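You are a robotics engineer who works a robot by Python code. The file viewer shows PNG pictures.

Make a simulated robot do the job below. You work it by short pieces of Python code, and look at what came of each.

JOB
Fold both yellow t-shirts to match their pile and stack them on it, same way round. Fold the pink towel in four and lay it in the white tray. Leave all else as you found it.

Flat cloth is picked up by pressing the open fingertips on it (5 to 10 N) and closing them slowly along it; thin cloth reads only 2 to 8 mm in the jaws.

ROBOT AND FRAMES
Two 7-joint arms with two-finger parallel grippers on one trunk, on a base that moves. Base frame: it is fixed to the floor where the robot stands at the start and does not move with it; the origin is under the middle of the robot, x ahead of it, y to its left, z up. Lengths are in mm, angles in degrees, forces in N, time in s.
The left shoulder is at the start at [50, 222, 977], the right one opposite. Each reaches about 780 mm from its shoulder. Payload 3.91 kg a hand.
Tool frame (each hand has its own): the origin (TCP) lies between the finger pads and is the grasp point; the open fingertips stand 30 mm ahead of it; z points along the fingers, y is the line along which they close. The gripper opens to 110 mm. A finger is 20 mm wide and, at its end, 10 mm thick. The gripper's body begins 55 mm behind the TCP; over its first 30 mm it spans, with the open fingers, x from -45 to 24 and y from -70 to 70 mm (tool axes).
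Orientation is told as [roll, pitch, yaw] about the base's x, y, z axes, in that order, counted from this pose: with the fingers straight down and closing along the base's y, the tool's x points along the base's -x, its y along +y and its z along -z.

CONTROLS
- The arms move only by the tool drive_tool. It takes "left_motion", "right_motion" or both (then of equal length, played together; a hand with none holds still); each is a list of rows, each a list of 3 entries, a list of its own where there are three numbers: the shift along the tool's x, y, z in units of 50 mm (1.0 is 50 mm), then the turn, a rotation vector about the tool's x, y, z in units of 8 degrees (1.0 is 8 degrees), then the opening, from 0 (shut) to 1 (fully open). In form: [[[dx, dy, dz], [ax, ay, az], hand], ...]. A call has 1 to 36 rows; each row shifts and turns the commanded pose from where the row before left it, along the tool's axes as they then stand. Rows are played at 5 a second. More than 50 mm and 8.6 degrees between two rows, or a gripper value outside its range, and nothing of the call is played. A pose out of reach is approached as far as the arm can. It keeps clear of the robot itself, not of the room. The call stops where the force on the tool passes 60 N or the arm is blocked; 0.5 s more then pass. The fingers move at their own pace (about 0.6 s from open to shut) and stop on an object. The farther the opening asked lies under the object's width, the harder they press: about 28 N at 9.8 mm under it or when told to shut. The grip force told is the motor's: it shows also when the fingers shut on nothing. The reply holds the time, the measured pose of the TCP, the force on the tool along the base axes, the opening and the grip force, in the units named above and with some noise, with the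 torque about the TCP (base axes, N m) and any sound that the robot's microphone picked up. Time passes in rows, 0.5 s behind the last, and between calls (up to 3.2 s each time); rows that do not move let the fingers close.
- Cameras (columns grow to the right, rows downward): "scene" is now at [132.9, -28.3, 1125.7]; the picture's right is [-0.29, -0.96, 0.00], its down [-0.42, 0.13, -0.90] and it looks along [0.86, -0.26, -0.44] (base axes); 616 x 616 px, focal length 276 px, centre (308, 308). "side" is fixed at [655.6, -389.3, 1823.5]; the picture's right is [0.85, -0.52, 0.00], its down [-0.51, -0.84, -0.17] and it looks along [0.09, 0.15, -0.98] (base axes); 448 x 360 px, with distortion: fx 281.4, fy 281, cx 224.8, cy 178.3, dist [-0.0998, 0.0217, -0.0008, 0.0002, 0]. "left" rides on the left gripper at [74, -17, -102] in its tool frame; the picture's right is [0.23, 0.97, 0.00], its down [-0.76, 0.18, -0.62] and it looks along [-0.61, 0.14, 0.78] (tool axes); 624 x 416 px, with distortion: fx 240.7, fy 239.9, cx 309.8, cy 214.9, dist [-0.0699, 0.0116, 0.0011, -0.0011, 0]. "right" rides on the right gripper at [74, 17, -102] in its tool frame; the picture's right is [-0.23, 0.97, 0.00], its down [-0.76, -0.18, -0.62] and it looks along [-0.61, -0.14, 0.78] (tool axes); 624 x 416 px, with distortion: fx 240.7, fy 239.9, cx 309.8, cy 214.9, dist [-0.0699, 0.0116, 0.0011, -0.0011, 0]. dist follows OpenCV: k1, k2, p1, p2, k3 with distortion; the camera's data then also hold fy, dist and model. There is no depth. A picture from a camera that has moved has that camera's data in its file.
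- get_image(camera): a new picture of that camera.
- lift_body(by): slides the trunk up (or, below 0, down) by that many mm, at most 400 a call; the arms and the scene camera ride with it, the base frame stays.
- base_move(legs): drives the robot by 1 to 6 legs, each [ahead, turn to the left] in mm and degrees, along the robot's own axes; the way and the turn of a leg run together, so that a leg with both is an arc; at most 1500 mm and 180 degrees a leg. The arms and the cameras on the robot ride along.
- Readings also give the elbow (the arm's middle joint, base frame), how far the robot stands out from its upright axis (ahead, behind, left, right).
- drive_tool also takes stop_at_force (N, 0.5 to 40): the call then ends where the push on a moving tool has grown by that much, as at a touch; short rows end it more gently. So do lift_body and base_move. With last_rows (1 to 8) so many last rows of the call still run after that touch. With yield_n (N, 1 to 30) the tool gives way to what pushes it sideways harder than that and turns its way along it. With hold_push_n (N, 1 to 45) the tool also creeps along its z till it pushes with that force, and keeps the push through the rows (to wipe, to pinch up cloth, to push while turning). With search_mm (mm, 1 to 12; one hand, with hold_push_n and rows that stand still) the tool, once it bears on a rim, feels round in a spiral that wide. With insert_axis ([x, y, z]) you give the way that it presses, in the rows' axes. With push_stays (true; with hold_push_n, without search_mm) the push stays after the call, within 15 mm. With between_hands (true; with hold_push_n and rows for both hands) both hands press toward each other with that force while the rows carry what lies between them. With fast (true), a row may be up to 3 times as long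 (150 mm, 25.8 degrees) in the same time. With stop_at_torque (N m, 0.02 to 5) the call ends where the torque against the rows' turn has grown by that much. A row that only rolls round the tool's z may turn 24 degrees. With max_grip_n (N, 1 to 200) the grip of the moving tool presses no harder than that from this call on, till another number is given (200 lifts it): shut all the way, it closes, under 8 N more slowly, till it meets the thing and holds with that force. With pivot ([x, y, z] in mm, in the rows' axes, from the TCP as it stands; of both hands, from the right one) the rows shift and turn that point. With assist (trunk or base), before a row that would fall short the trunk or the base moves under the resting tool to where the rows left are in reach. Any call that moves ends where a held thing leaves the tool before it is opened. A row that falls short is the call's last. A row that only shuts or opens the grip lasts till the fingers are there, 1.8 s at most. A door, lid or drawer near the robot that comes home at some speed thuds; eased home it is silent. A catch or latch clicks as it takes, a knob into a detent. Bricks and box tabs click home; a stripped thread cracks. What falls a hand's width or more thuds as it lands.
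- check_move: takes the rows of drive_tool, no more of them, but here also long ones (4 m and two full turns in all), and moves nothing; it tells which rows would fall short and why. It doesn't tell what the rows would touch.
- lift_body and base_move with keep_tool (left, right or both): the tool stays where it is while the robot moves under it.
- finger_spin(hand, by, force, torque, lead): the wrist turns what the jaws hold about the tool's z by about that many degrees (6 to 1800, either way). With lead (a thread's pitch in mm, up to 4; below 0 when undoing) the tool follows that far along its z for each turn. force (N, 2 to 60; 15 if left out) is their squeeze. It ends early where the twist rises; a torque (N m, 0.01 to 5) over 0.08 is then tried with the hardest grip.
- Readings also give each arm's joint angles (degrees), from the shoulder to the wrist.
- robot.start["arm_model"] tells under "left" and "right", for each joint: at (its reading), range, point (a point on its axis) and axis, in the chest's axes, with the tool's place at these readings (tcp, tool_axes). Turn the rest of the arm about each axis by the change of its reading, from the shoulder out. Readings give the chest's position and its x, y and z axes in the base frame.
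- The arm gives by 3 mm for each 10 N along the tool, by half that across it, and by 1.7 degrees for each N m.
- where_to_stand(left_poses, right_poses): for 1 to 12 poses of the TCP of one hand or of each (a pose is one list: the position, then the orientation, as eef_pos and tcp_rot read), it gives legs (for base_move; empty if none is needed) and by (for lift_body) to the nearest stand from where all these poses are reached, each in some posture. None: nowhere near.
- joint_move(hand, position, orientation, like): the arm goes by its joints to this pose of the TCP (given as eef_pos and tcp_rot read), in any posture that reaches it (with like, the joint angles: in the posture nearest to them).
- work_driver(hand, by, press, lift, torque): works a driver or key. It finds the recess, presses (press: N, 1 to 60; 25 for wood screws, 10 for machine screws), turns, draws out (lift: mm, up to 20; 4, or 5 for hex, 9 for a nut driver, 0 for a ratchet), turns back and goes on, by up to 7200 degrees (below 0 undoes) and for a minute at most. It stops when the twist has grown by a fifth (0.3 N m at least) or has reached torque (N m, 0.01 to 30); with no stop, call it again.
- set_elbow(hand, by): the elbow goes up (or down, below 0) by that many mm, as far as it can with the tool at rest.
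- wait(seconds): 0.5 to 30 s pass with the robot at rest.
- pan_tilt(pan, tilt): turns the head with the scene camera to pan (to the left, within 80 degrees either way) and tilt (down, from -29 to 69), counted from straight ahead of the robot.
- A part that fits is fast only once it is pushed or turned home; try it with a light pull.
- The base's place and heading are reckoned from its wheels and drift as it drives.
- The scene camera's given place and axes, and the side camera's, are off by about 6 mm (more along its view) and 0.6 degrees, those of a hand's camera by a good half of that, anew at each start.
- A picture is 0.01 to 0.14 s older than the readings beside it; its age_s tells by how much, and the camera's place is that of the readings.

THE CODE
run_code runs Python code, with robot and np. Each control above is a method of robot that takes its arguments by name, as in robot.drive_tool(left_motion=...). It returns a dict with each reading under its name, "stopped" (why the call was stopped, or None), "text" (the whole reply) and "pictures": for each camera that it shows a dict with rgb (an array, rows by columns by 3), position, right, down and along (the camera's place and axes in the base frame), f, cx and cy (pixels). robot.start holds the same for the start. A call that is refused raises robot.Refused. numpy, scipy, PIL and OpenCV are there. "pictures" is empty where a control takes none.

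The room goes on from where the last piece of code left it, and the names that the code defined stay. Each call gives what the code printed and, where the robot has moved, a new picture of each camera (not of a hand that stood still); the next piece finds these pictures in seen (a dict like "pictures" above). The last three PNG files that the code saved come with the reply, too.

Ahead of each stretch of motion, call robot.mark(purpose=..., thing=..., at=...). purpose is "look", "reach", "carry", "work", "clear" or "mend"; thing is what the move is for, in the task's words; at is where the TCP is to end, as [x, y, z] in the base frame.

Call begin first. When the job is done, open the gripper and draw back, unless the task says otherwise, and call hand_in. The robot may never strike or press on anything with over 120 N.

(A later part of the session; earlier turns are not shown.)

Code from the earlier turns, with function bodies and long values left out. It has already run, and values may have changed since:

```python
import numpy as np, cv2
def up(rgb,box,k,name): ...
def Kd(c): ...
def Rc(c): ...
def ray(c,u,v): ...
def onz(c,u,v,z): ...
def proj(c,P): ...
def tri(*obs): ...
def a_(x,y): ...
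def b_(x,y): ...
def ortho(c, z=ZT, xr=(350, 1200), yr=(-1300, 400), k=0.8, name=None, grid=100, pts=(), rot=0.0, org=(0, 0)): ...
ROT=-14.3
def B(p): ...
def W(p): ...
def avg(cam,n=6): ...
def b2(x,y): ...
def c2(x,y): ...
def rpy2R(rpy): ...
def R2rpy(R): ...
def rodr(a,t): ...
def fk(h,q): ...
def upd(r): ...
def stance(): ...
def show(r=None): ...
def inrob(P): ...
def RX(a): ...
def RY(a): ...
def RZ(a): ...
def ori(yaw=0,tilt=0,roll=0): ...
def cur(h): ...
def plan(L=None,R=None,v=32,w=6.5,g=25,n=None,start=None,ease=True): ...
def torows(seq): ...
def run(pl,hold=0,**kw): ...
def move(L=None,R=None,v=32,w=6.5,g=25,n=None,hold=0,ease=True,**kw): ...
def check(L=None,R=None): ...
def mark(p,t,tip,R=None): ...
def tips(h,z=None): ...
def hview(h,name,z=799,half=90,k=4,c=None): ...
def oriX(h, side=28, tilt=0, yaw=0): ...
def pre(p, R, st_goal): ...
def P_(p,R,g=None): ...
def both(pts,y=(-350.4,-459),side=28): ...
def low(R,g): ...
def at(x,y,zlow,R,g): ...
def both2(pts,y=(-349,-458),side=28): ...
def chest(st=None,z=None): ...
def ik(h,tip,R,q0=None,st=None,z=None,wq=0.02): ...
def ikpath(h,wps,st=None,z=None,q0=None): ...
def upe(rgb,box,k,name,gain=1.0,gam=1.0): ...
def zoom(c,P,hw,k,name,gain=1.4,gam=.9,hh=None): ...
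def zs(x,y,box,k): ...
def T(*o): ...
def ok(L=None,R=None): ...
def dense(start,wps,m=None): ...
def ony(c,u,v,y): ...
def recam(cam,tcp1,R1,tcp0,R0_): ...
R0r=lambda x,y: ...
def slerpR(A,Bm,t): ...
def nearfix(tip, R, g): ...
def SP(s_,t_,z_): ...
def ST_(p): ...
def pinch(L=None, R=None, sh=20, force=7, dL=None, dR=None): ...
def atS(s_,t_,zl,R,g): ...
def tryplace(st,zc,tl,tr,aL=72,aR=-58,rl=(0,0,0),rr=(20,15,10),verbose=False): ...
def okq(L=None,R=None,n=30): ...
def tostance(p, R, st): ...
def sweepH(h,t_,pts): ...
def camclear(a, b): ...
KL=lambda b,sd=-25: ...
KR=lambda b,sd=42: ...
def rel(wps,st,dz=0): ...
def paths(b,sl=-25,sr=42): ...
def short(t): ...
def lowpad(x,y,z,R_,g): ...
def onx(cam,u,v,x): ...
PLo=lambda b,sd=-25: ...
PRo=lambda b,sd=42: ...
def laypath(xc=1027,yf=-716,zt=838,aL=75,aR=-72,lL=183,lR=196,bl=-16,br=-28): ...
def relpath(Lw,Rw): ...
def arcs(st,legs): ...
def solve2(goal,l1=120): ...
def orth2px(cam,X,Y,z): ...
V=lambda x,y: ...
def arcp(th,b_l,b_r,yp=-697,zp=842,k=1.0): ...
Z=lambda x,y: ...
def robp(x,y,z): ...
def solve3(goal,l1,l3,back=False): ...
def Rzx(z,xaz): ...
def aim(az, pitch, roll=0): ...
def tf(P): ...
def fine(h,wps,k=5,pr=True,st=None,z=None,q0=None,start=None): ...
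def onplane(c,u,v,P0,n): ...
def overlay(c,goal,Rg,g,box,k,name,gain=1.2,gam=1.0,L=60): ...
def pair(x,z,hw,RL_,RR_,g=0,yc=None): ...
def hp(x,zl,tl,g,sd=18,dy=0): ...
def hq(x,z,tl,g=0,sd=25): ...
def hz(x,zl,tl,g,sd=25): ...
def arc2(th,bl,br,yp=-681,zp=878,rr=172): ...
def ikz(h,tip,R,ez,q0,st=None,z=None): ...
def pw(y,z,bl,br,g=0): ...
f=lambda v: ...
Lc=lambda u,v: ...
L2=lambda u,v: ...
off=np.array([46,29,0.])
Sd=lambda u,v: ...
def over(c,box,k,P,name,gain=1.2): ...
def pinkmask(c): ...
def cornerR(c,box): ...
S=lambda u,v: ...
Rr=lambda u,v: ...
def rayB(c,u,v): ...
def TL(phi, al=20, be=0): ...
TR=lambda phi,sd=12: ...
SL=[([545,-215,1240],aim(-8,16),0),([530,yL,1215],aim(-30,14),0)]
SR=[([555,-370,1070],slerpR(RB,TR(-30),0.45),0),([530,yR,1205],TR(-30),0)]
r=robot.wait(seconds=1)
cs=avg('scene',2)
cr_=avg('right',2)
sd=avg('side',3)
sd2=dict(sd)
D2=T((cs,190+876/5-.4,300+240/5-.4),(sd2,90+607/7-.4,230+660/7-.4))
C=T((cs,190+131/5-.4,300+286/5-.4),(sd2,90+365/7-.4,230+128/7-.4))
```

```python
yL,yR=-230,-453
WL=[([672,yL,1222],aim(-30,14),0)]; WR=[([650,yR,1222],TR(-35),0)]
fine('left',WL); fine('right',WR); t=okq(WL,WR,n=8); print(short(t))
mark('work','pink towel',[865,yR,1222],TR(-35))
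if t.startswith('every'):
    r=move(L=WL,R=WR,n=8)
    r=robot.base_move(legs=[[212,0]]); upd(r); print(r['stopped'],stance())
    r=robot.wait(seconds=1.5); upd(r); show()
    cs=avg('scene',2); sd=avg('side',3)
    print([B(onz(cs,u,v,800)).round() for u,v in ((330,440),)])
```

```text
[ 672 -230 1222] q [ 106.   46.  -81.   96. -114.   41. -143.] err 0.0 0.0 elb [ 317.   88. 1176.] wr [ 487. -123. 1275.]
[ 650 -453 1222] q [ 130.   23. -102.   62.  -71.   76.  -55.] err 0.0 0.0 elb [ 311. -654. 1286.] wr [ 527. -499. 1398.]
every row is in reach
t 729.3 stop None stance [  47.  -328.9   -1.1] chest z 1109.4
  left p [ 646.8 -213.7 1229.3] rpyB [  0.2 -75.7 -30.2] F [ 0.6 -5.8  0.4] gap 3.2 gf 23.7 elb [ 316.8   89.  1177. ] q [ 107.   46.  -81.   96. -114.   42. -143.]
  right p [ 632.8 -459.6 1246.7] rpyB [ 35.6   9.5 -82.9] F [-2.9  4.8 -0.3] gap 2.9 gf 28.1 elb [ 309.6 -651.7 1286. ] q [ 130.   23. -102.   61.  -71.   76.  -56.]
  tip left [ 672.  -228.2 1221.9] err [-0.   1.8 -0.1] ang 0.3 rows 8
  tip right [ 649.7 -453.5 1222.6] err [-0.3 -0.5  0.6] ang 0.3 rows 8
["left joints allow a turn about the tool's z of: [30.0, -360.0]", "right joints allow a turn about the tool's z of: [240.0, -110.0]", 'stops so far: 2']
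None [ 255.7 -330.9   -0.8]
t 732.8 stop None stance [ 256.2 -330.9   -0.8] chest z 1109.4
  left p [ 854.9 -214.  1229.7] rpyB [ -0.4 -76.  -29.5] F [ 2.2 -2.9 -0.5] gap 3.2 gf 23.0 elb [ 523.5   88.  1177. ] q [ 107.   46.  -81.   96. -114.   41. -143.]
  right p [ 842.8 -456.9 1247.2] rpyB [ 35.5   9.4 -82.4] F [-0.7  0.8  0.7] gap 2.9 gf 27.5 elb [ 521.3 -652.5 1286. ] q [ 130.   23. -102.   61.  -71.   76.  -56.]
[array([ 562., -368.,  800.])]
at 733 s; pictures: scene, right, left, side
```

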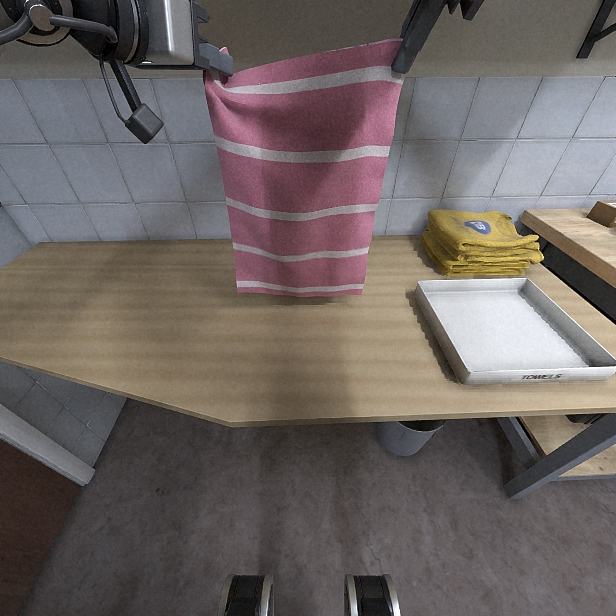

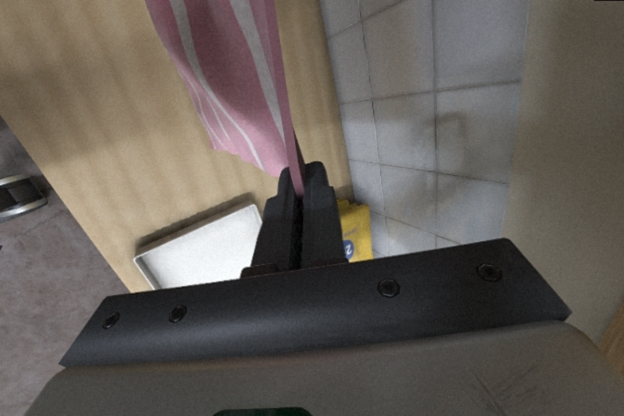

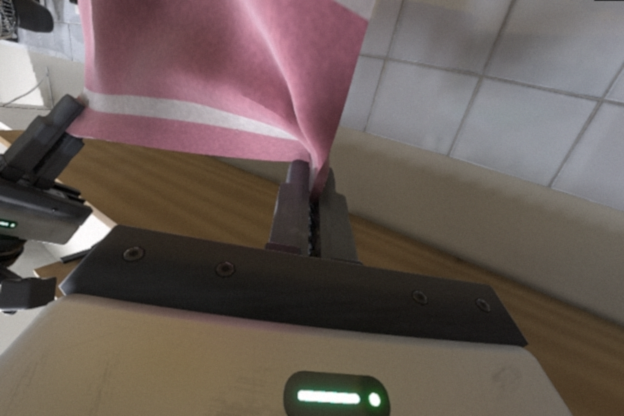

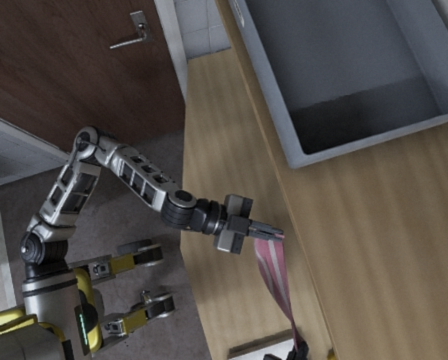

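```python
cs=avg('scene',3); cr_=avg('right',3); sd=avg('side',6)
print([B(onz(cs,u,v,800)).round() for u,v in ((232,422),(400,416.5),(600,409))])
D=T((cs,362.5,293),(cr_,215,149))
print(onx(cs,236.7,293,850),onx(cs,236.7,293,870))
cL,cR=cur('left')[0],cur('right')[0]; print(cL,cR)
yL,yR=-229,-449
LL=[([845,yL,1175],aim(-29,18),0),([750,yL,1075],aim(-30,30),0),([645,yL,975],aim(-35,46),0)]
LR=[([830,yR,1178],TR(-33),0),([742,yR,1078],TR(-26),0),([640,yR,975],TR(-14),0)]
fine('left',LL); fine('right',LR); print(short(okq(LL,LR,n=16)))
```

```text
[array([ 593., -213.,  800.]), array([ 598., -484.,  800.]), array([ 605., -820.,  800.])]
[ 872.3 -459.1  836.6] [array([-1.8, -0.2]), array([0.3, 2.1])]
[ 850.  -185.3  857.7] [ 870.  -179.1  841.6]
[ 880.2 -228.5 1222.4] [ 859.5 -450.6 1223.1]
[ 845 -229 1175] q [ 105.   50.  -82.  108. -120.   45. -134.] err 0.0 0.0 elb [ 510.  105. 1164.] wr [ 662. -128. 1243.]
[ 750 -229 1075] q [ 102.   59.  -86.  129. -122.   55. -125.] err 0.0 0.0 elb [ 480.  132. 1145.] wr [ 585. -134. 1185.]
[ 645 -229  975] q [  97.   62.  -90.  143. -116.   63. -125.] err 5.0 1.6 elb [ 470.  141. 1129.] wr [ 529. -142. 1137.]
[ 830 -449 1178] q [ 130.   29. -103.   77.  -73.   73.  -46.] err 0.0 0.0 elb [ 512. -685. 1277.] wr [ 713. -495. 1358.]
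[ 742 -449 1078] q [ 129.   41. -108.  106.  -76.   68.  -30.] err 0.0 0.0 elb [ 489. -736. 1255.] wr [ 648. -495. 1271.]
[ 640 -449  975] q [ 125.   47. -113.  126.  -79.   64.  -16.] err 0.0 0.0 elb [ 483. -760. 1229.] wr [ 588. -495. 1184.]
left hand would fall short: row 16 (row 16: joint 4 at its end (1 is at the shoulder); short by 10.0 mm and 1.0 degrees
at 737 s; pictures: scene, side
```

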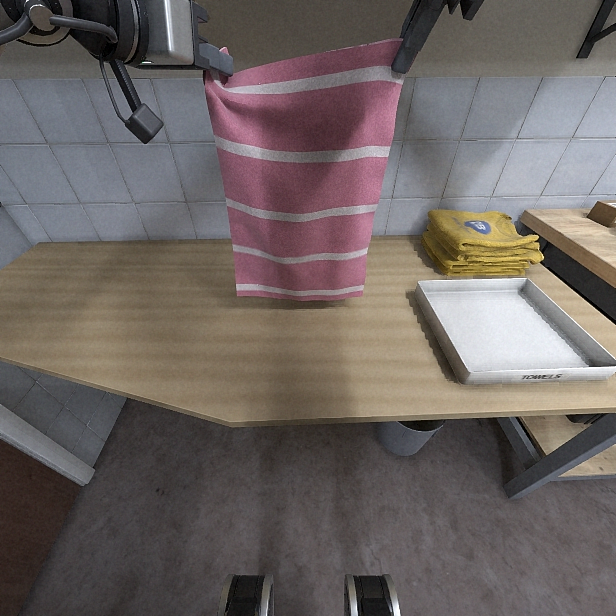

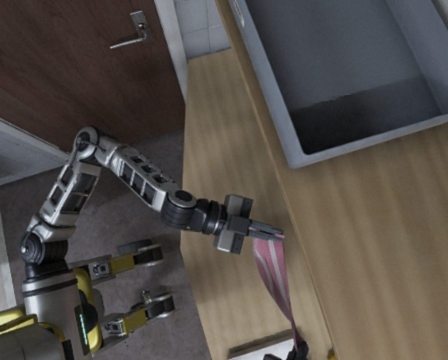

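```python
LL[-1]=([655,yL,975],aim(-35,50),0); LR[-1]=([648,yR,975],TR(-14),0)
t=okq(LL,LR,n=16); print(short(t))
mark('work','pink towel',LR[-1][0],LR[-1][1])
if t.startswith('every'):
    r=move(L=LL,R=LR,n=16)
    cs=avg('scene',3); sd=avg('side',6)
    ortho(sd,z=803,xr=(520,950),yr=(-620,-100),k=2,name='a.png',rot=ROT,grid=50)
```

```text
every row is in reach
t 740.8 stop None stance [ 256.2 -330.9   -0.8] chest z 1109.2
  left p [ 638.5 -217.6  998.3] rpyB [ -0.2 -40.1 -34.6] F [ 1.6 -4.6 -0.8] gap 3.2 gf 23.0 elb [ 479.6  134.6 1138. ] q [ 100.   59.  -91.  141. -113.   65. -125.]
  right p [ 642.4 -455.  1003.2] rpyB [ 14.9  11.6 -86.9] F [2.8 4.3 0.7] gap 2.9 gf 27.9 elb [ 485.2 -757.6 1227. ] q [ 125.   46. -113.  125.  -79.   64.  -17.]
  tip left [ 654.4 -228.7  975.4] err [-0.6  0.3  0.4] ang 0.3 rows 16
  tip right [ 649.8 -448.8  974.8] err [ 1.8  0.2 -0.2] ang 0.6 rows 16
["left joints allow a turn about the tool's z of: [50.0, -320.0]", "right joints allow a turn about the tool's z of: [200.0, -150.0]", 'stops so far: 2']
at 741 s; pictures: scene, right, left, side, a.png
```

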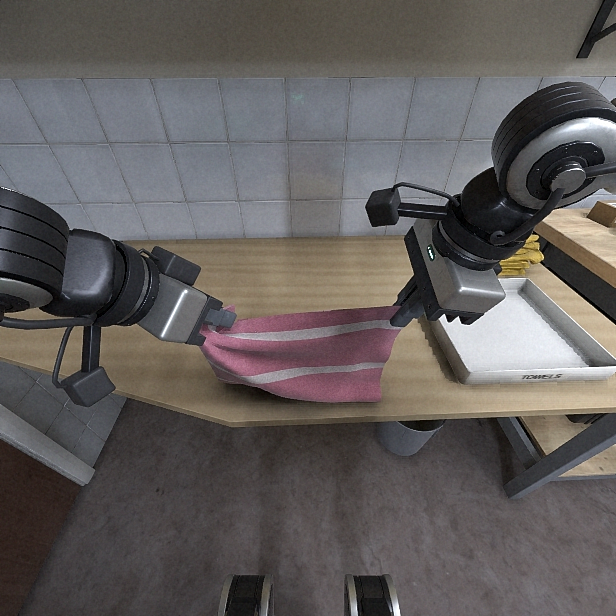

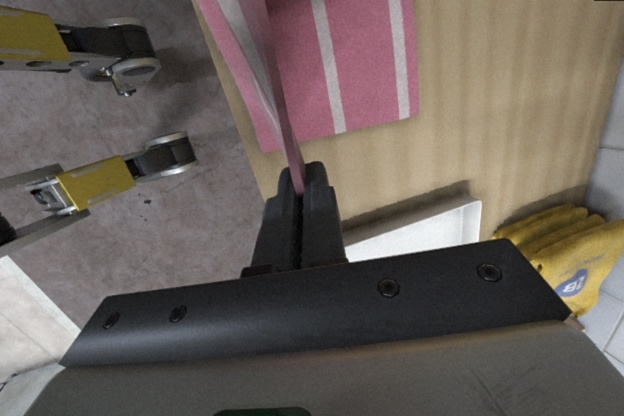

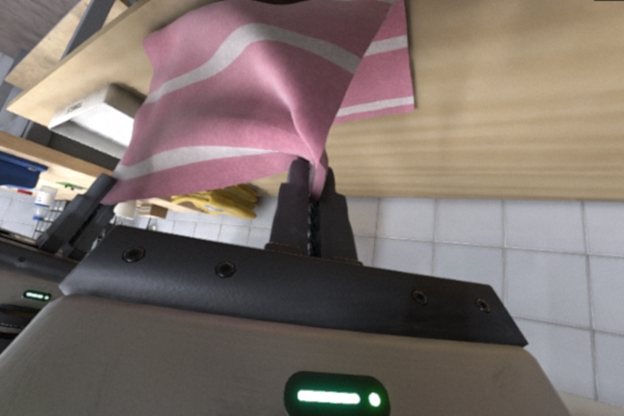

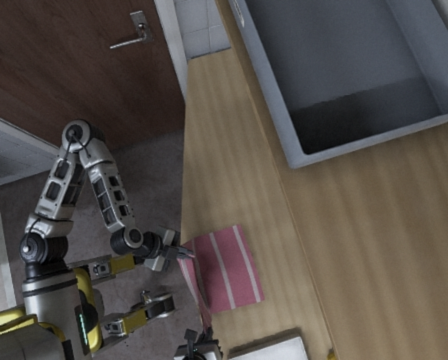

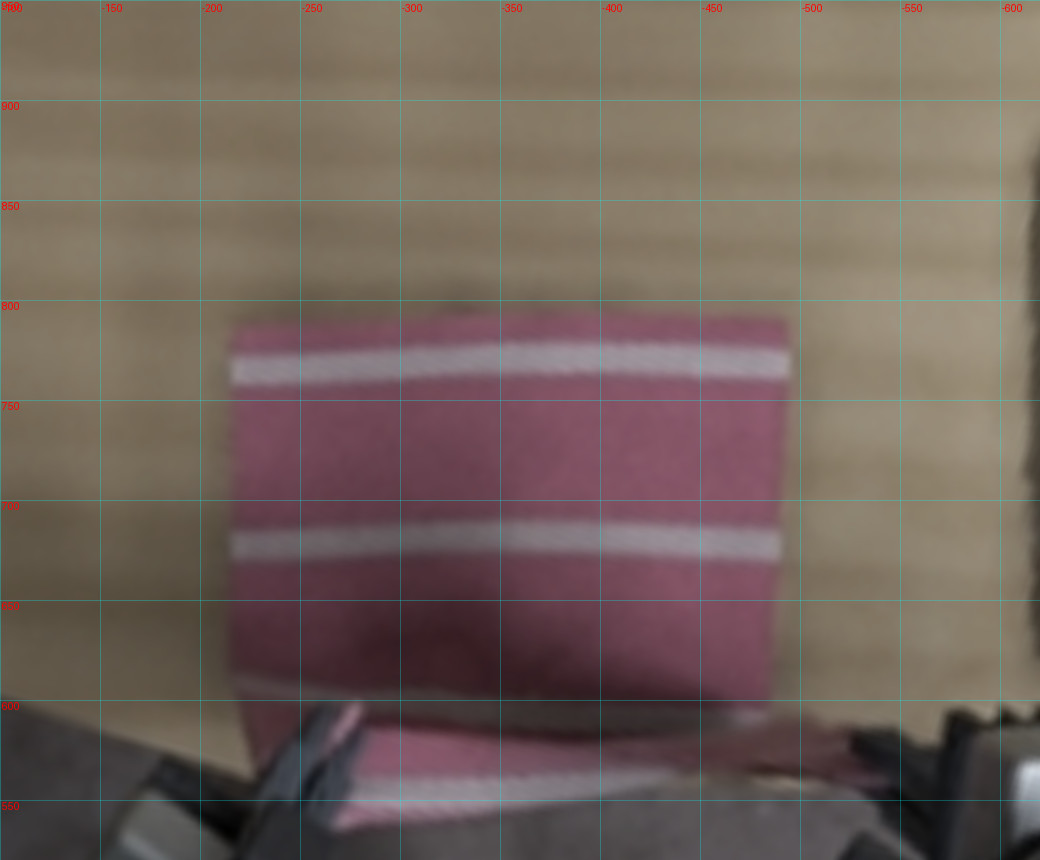

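```python
cr_=avg('right',3); cl_=avg('left',3)
ortho(cr_,z=802,xr=(600,900),yr=(-520,-220),k=3,name='a.png',rot=ROT,grid=50)
ortho(cl_,z=802,xr=(600,900),yr=(-350,-50),k=3,name='b.png',rot=ROT,grid=50)
D=B(onz(cr_,417.5,116.5,802)); C=B(onz(cl_,414,108.5,802)); print(C,D,np.linalg.norm(C-D))
```

```text
[ 827.2 -178.4  802. ] [ 839.7 -457.7  802. ] 279.5052806677341
at 742 s; pictures: a.png, b.png
```

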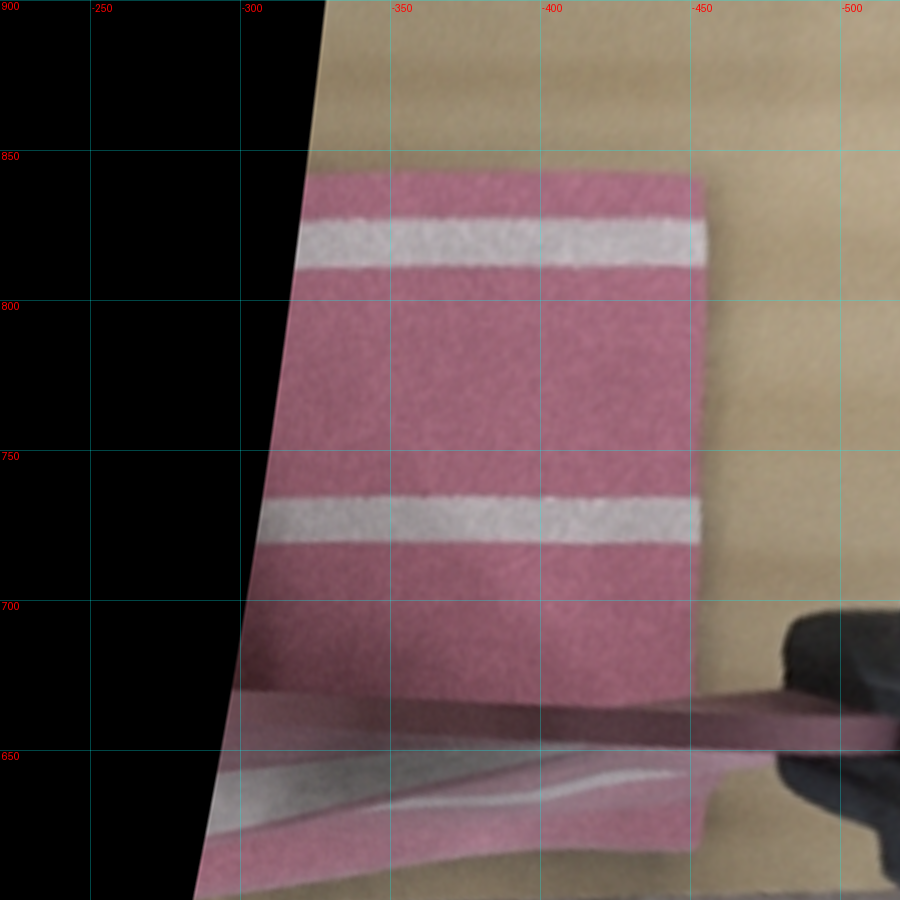

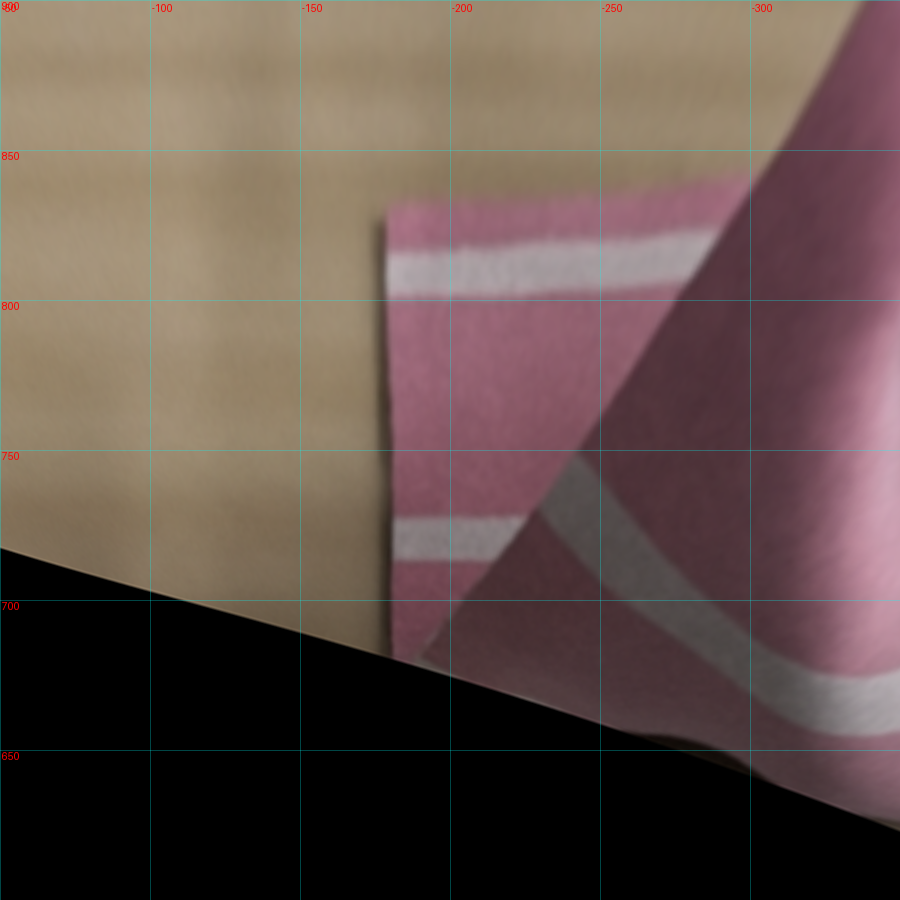

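```python
LL=[([715,-217,952],aim(-36,48,30),0),([772,-204,895],aim(-36,46,62),0),([803,-197,850],aim(-35,45,80),0)]
LR=[([712,-447,950],TR(-5),0),([768,-445,890],TR(5),0),([799,-444,845],TR(10),0)]
FL=([820,-194,819],aim(-35,45,85),0); FR=([812,-444,814],TR(10),0)
fine('left',LL+[FL]); fine('right',LR+[FR]); t=okq(LL+[FL],LR+[FR],n=16); print(short(t))
mark('work','pink towel',FR[0],FR[1])
if t.startswith('every'):
    r=move(L=LL,R=LR,n=15)
    cs=avg('scene',3); sd=avg('side',6)
    ortho(sd,z=803,xr=(520,950),yr=(-620,-100),k=2,name='a.png',rot=ROT,grid=50)
    upe(cs['rgb'],(150,250,450,430),4,'b.png',1.1,1.0)
```

```text
[ 715 -217  952] q [  92.   59.  -91.  129. -116.   57. -107.] err 0.0 0.0 elb [ 481.  134. 1115.] wr [ 596. -130. 1115.]
[ 772 -204  895] q [  81.   57.  -90.  116. -122.   46.  -83.] err 0.0 0.0 elb [ 490.  126. 1080.] wr [ 648. -114. 1053.]
[ 803 -197  850] q [  73.   53.  -88.  107. -126.   41.  -68.] err 0.0 0.0 elb [ 498.  115. 1052.] wr [ 676. -108. 1006.]
[ 820 -194  819] q [  69.   50.  -88.  100. -126.   36.  -66.] err 0.0 0.0 elb [ 504.  105. 1037.] wr [ 693. -105.  975.]
[ 712 -447  950] q [ 115.   38. -112.  102.  -70.   67.  -33.] err 0.0 0.0 elb [ 527. -725. 1207.] wr [ 693. -493. 1164.]
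[ 768 -445  890] q [ 102.   27. -112.   75.  -62.   73.  -48.] err 0.0 0.0 elb [ 571. -674. 1161.] wr [ 787. -491. 1104.]
[ 799 -444  845] q [  94.   17. -111.   54.  -59.   78.  -59.] err 0.0 0.0 elb [ 591. -629. 1121.] wr [ 836. -490. 1057.]
[ 812 -444  814] q [  89.   13. -111.   45.  -59.   78.  -64.] err 0.0 0.0 elb [ 596. -608. 1098.] wr [ 849. -490. 1026.]
every row is in reach
t 745.3 stop None stance [ 256.2 -330.9   -0.8] chest z 1109.3
  left p [ 784.6 -185.1  871.5] rpyB [-44.4  -6.9  47.4] F [ 1.  -4.2  0.2] gap 3.0 gf 22.5 elb [ 498.9  115.8 1055. ] q [  74.   53.  -89.  107. -125.   40.  -68.]
  right p [ 802.3 -448.8  873.4] rpyB [-10.4  12.2 -92.2] F [1.1 3.3 0.8] gap 2.9 gf 27.7 elb [ 590.8 -629.6 1121. ] q [  94.   18. -111.   55.  -59.   78.  -59.]
  tip left [ 801.8 -197.4  850.2] err [-1.2 -0.4  0.2] ang 0.5 rows 15
  tip right [ 797.1 -442.4  844.6] err [-1.9  1.6 -0.4] ang 0.4 rows 15
["left joints allow a turn about the tool's z of: [160.0, -310.0]", "right joints allow a turn about the tool's z of: [240.0, -110.0]", 'stops so far: 2']
at 745 s; pictures: scene, right, left, side, a.png, b.png
```

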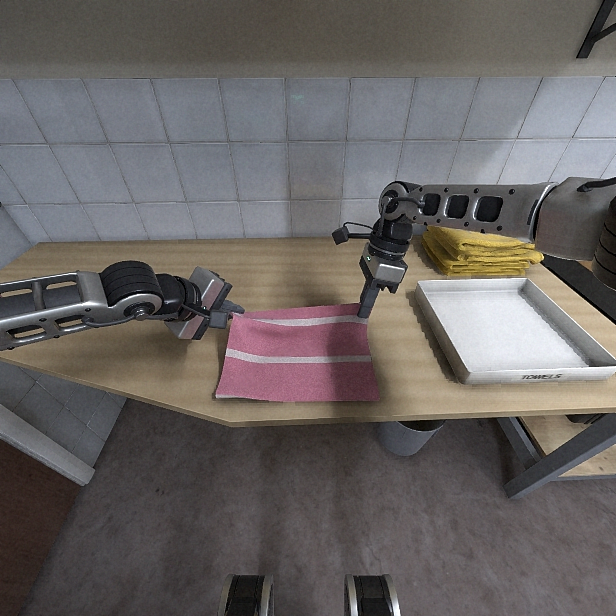

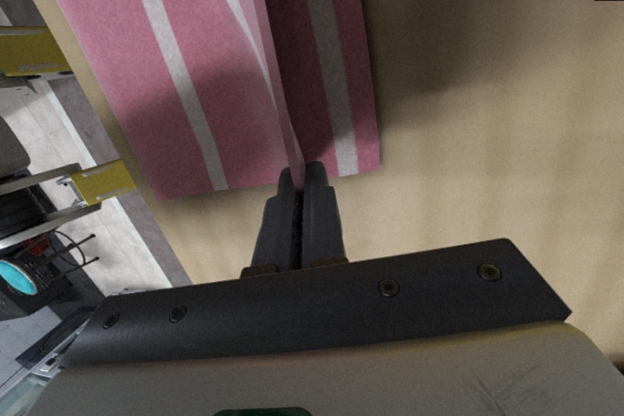

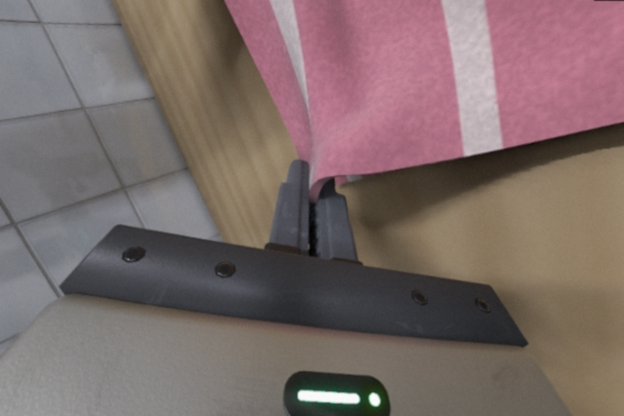

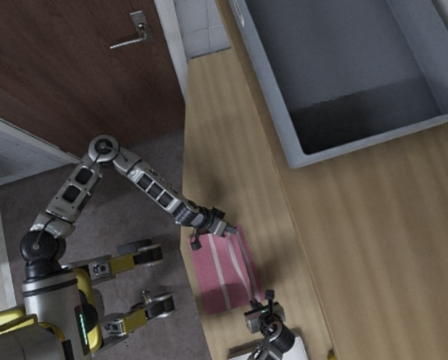

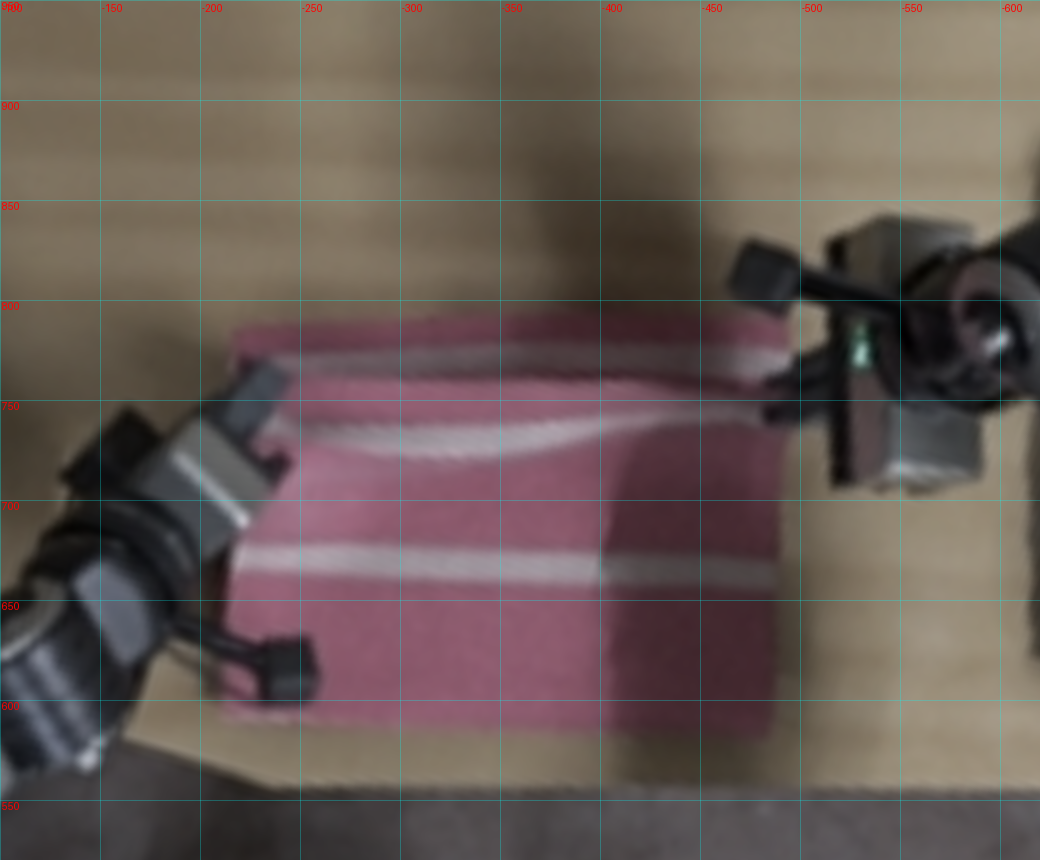

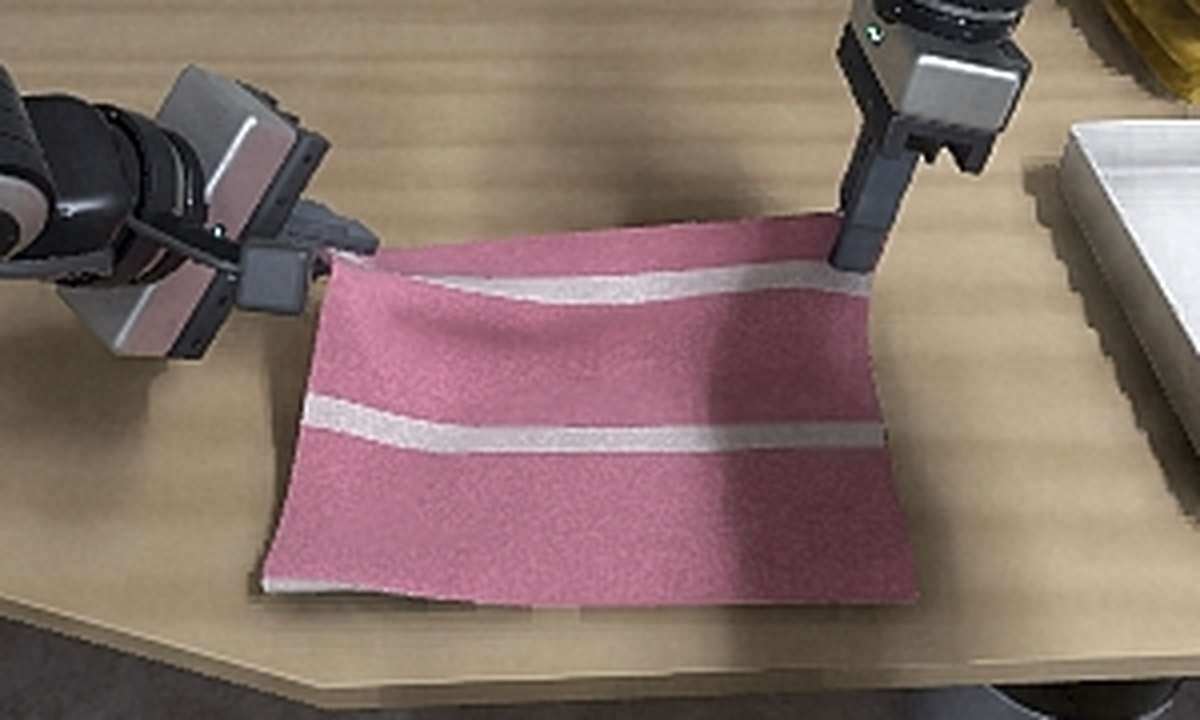

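```python
FL=([822,-196,820],aim(-35,45,85),0); FR=([814,-443,815],TR(10),0)
r=move(L=[([816,-196,835],aim(-35,45,83),0),FL],R=[([810,-443,831],TR(10),0),FR],n=5)
cs=avg('scene',3); sd=avg('side',6); cr_=avg('right',3)
ortho(sd,z=806,xr=(520,950),yr=(-620,-100),k=2,name='a.png',rot=ROT,grid=50)
upe(cs['rgb'],(150,250,450,430),4,'b.png',1.1,1.0)
ortho(cr_,z=805,xr=(620,900),yr=(-520,-300),k=3,name='c.png',rot=ROT,grid=50)
```

```text
t 746.7 stop None stance [ 256.2 -330.9   -0.8] chest z 1109.3
  left p [ 805.  -184.   841.2] rpyB [-45.   -3.7  51.4] F [ 0.9 -6.4 -0.2] gap 3.0 gf 23.2 elb [ 507.2  103.5 1038. ] q [  70.   50.  -89.  100. -126.   36.  -66.]
  right p [ 818.9 -449.   843.6] rpyB [-10.3  11.8 -91.9] F [ 1.1  5.4 -1. ] gap 2.9 gf 27.3 elb [ 596.8 -604.3 1097. ] q [  89.   13. -111.   44.  -59.   78.  -64.]
  tip left [ 822.4 -196.1  820. ] err [ 0.4 -0.1  0. ] ang 0.2 rows 5
  tip right [ 813.7 -442.8  814.7] err [-0.3  0.2 -0.3] ang 0.2 rows 5
["left joints allow a turn about the tool's z of: [170.0, -300.0]", "right joints allow a turn about the tool's z of: [240.0, -110.0]", 'stops so far: 2']
at 747 s; pictures: scene, right, left, side, a.png, b.png, c.png
```

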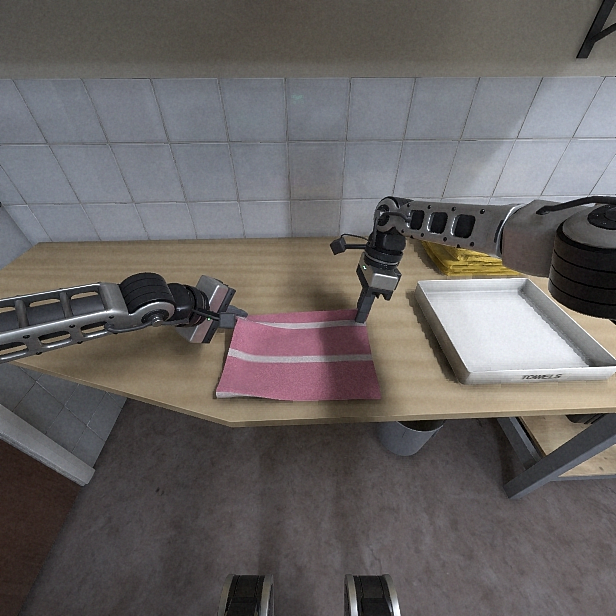

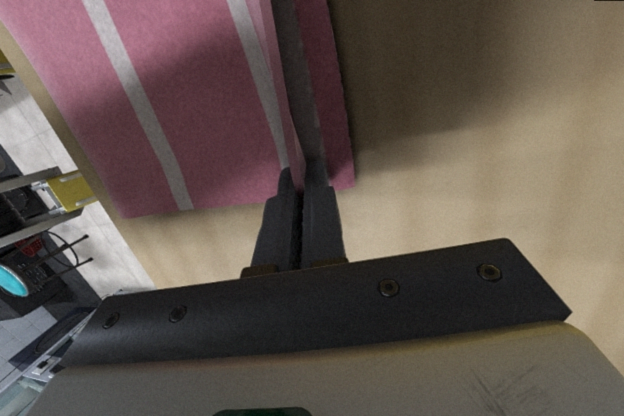

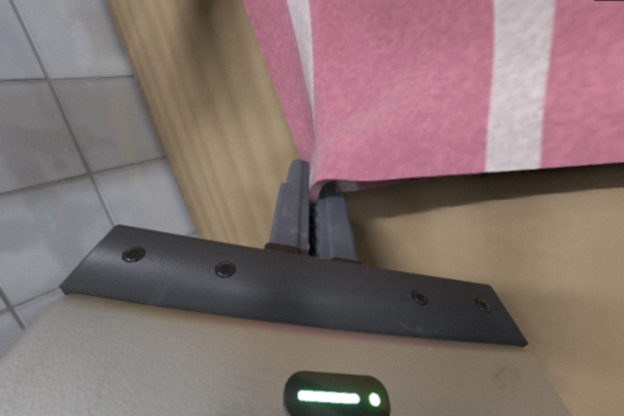

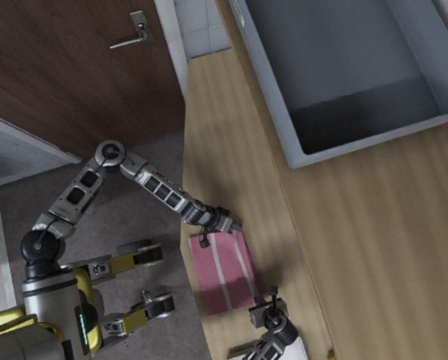

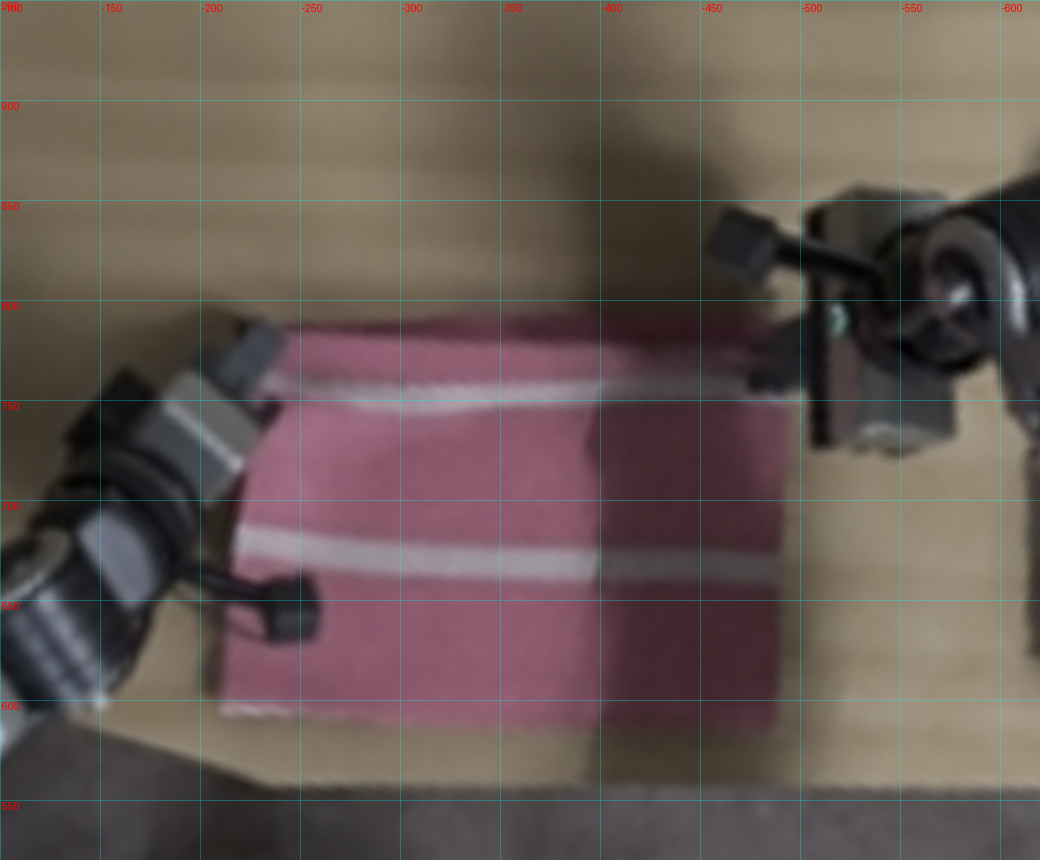

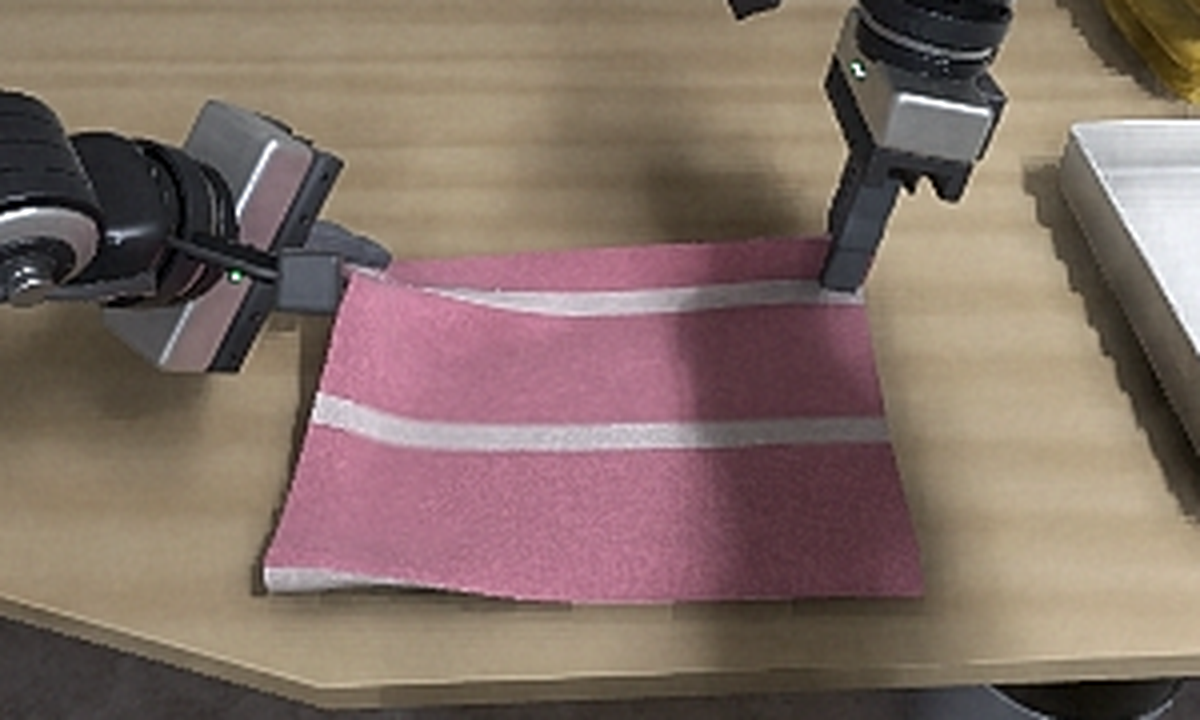

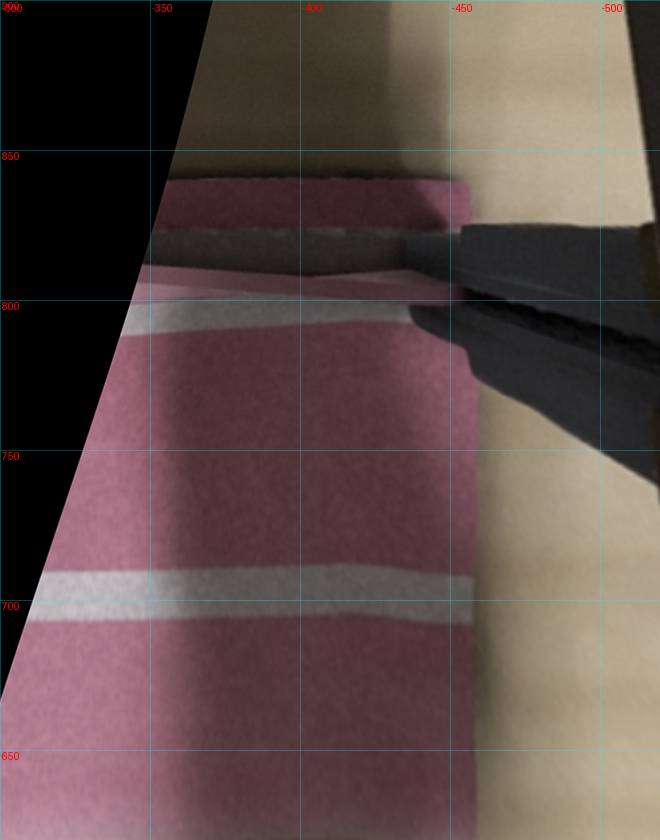

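```python
RL=aim(-35,45,85)
WL=[([822,-197,820],RL,0),([821,-195,825],RL,16),([808,-165,836],RL,22),([790,-135,880],RL,30)]
WR=[([822,-443,814],TR(9),0),([833,-443,814],TR(5),24),([858,-443,817],TR(0),28),([858,-452,880],TR(-3),36)]
print(short(okq(WL,WR,n=12)))
mark('clear','pink towel',WR[-1][0],WR[-1][1])
r=move(L=WL,R=WR,v=16,g=10)
cs=avg('scene',3); sd=avg('side',6); cr_=avg('right',3); cl_=avg('left',3)
ortho(sd,z=808,xr=(520,950),yr=(-620,-100),k=2,name='a.png',rot=ROT,grid=50)
upe(cs['rgb'],(150,250,450,430),4,'b.png',1.1,1.0)
```

```text
every row is in reach
t 749.5 stop None stance [ 256.2 -330.9   -0.8] chest z 1109.3
  left p [ 772.8 -120.5  900.8] rpyB [-44.6  -3.8  51.9] F [ 1.5  0.7 -1.4] gap 29.3 gf 0.0 elb [ 453.8  150.8 1074. ] q [  75.   65.  -86.  111. -114.   40.  -75.]
  right p [ 857.1 -460.8  907.7] rpyB [  3.   12.  -89.7] F [-0.  -1.5 -2.8] gap 36.9 gf 0.1 elb [ 590.8 -625.5 1136. ] q [  97.   17. -110.   50.  -64.   72.  -62.]
  tip left [ 790.2 -132.3  879.5] err [ 0.2  2.7 -0.5] ang 0.6 rows 11
  tip right [ 858.6 -454.5  878.4] err [ 0.6 -2.5 -1.6] ang 0.3 rows 11
["left joints allow a turn about the tool's z of: [100.0, -310.0]", "right joints allow a turn about the tool's z of: [240.0, -110.0]", 'stops so far: 2']
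at 750 s; pictures: scene, right, left, side, a.png, b.png
```

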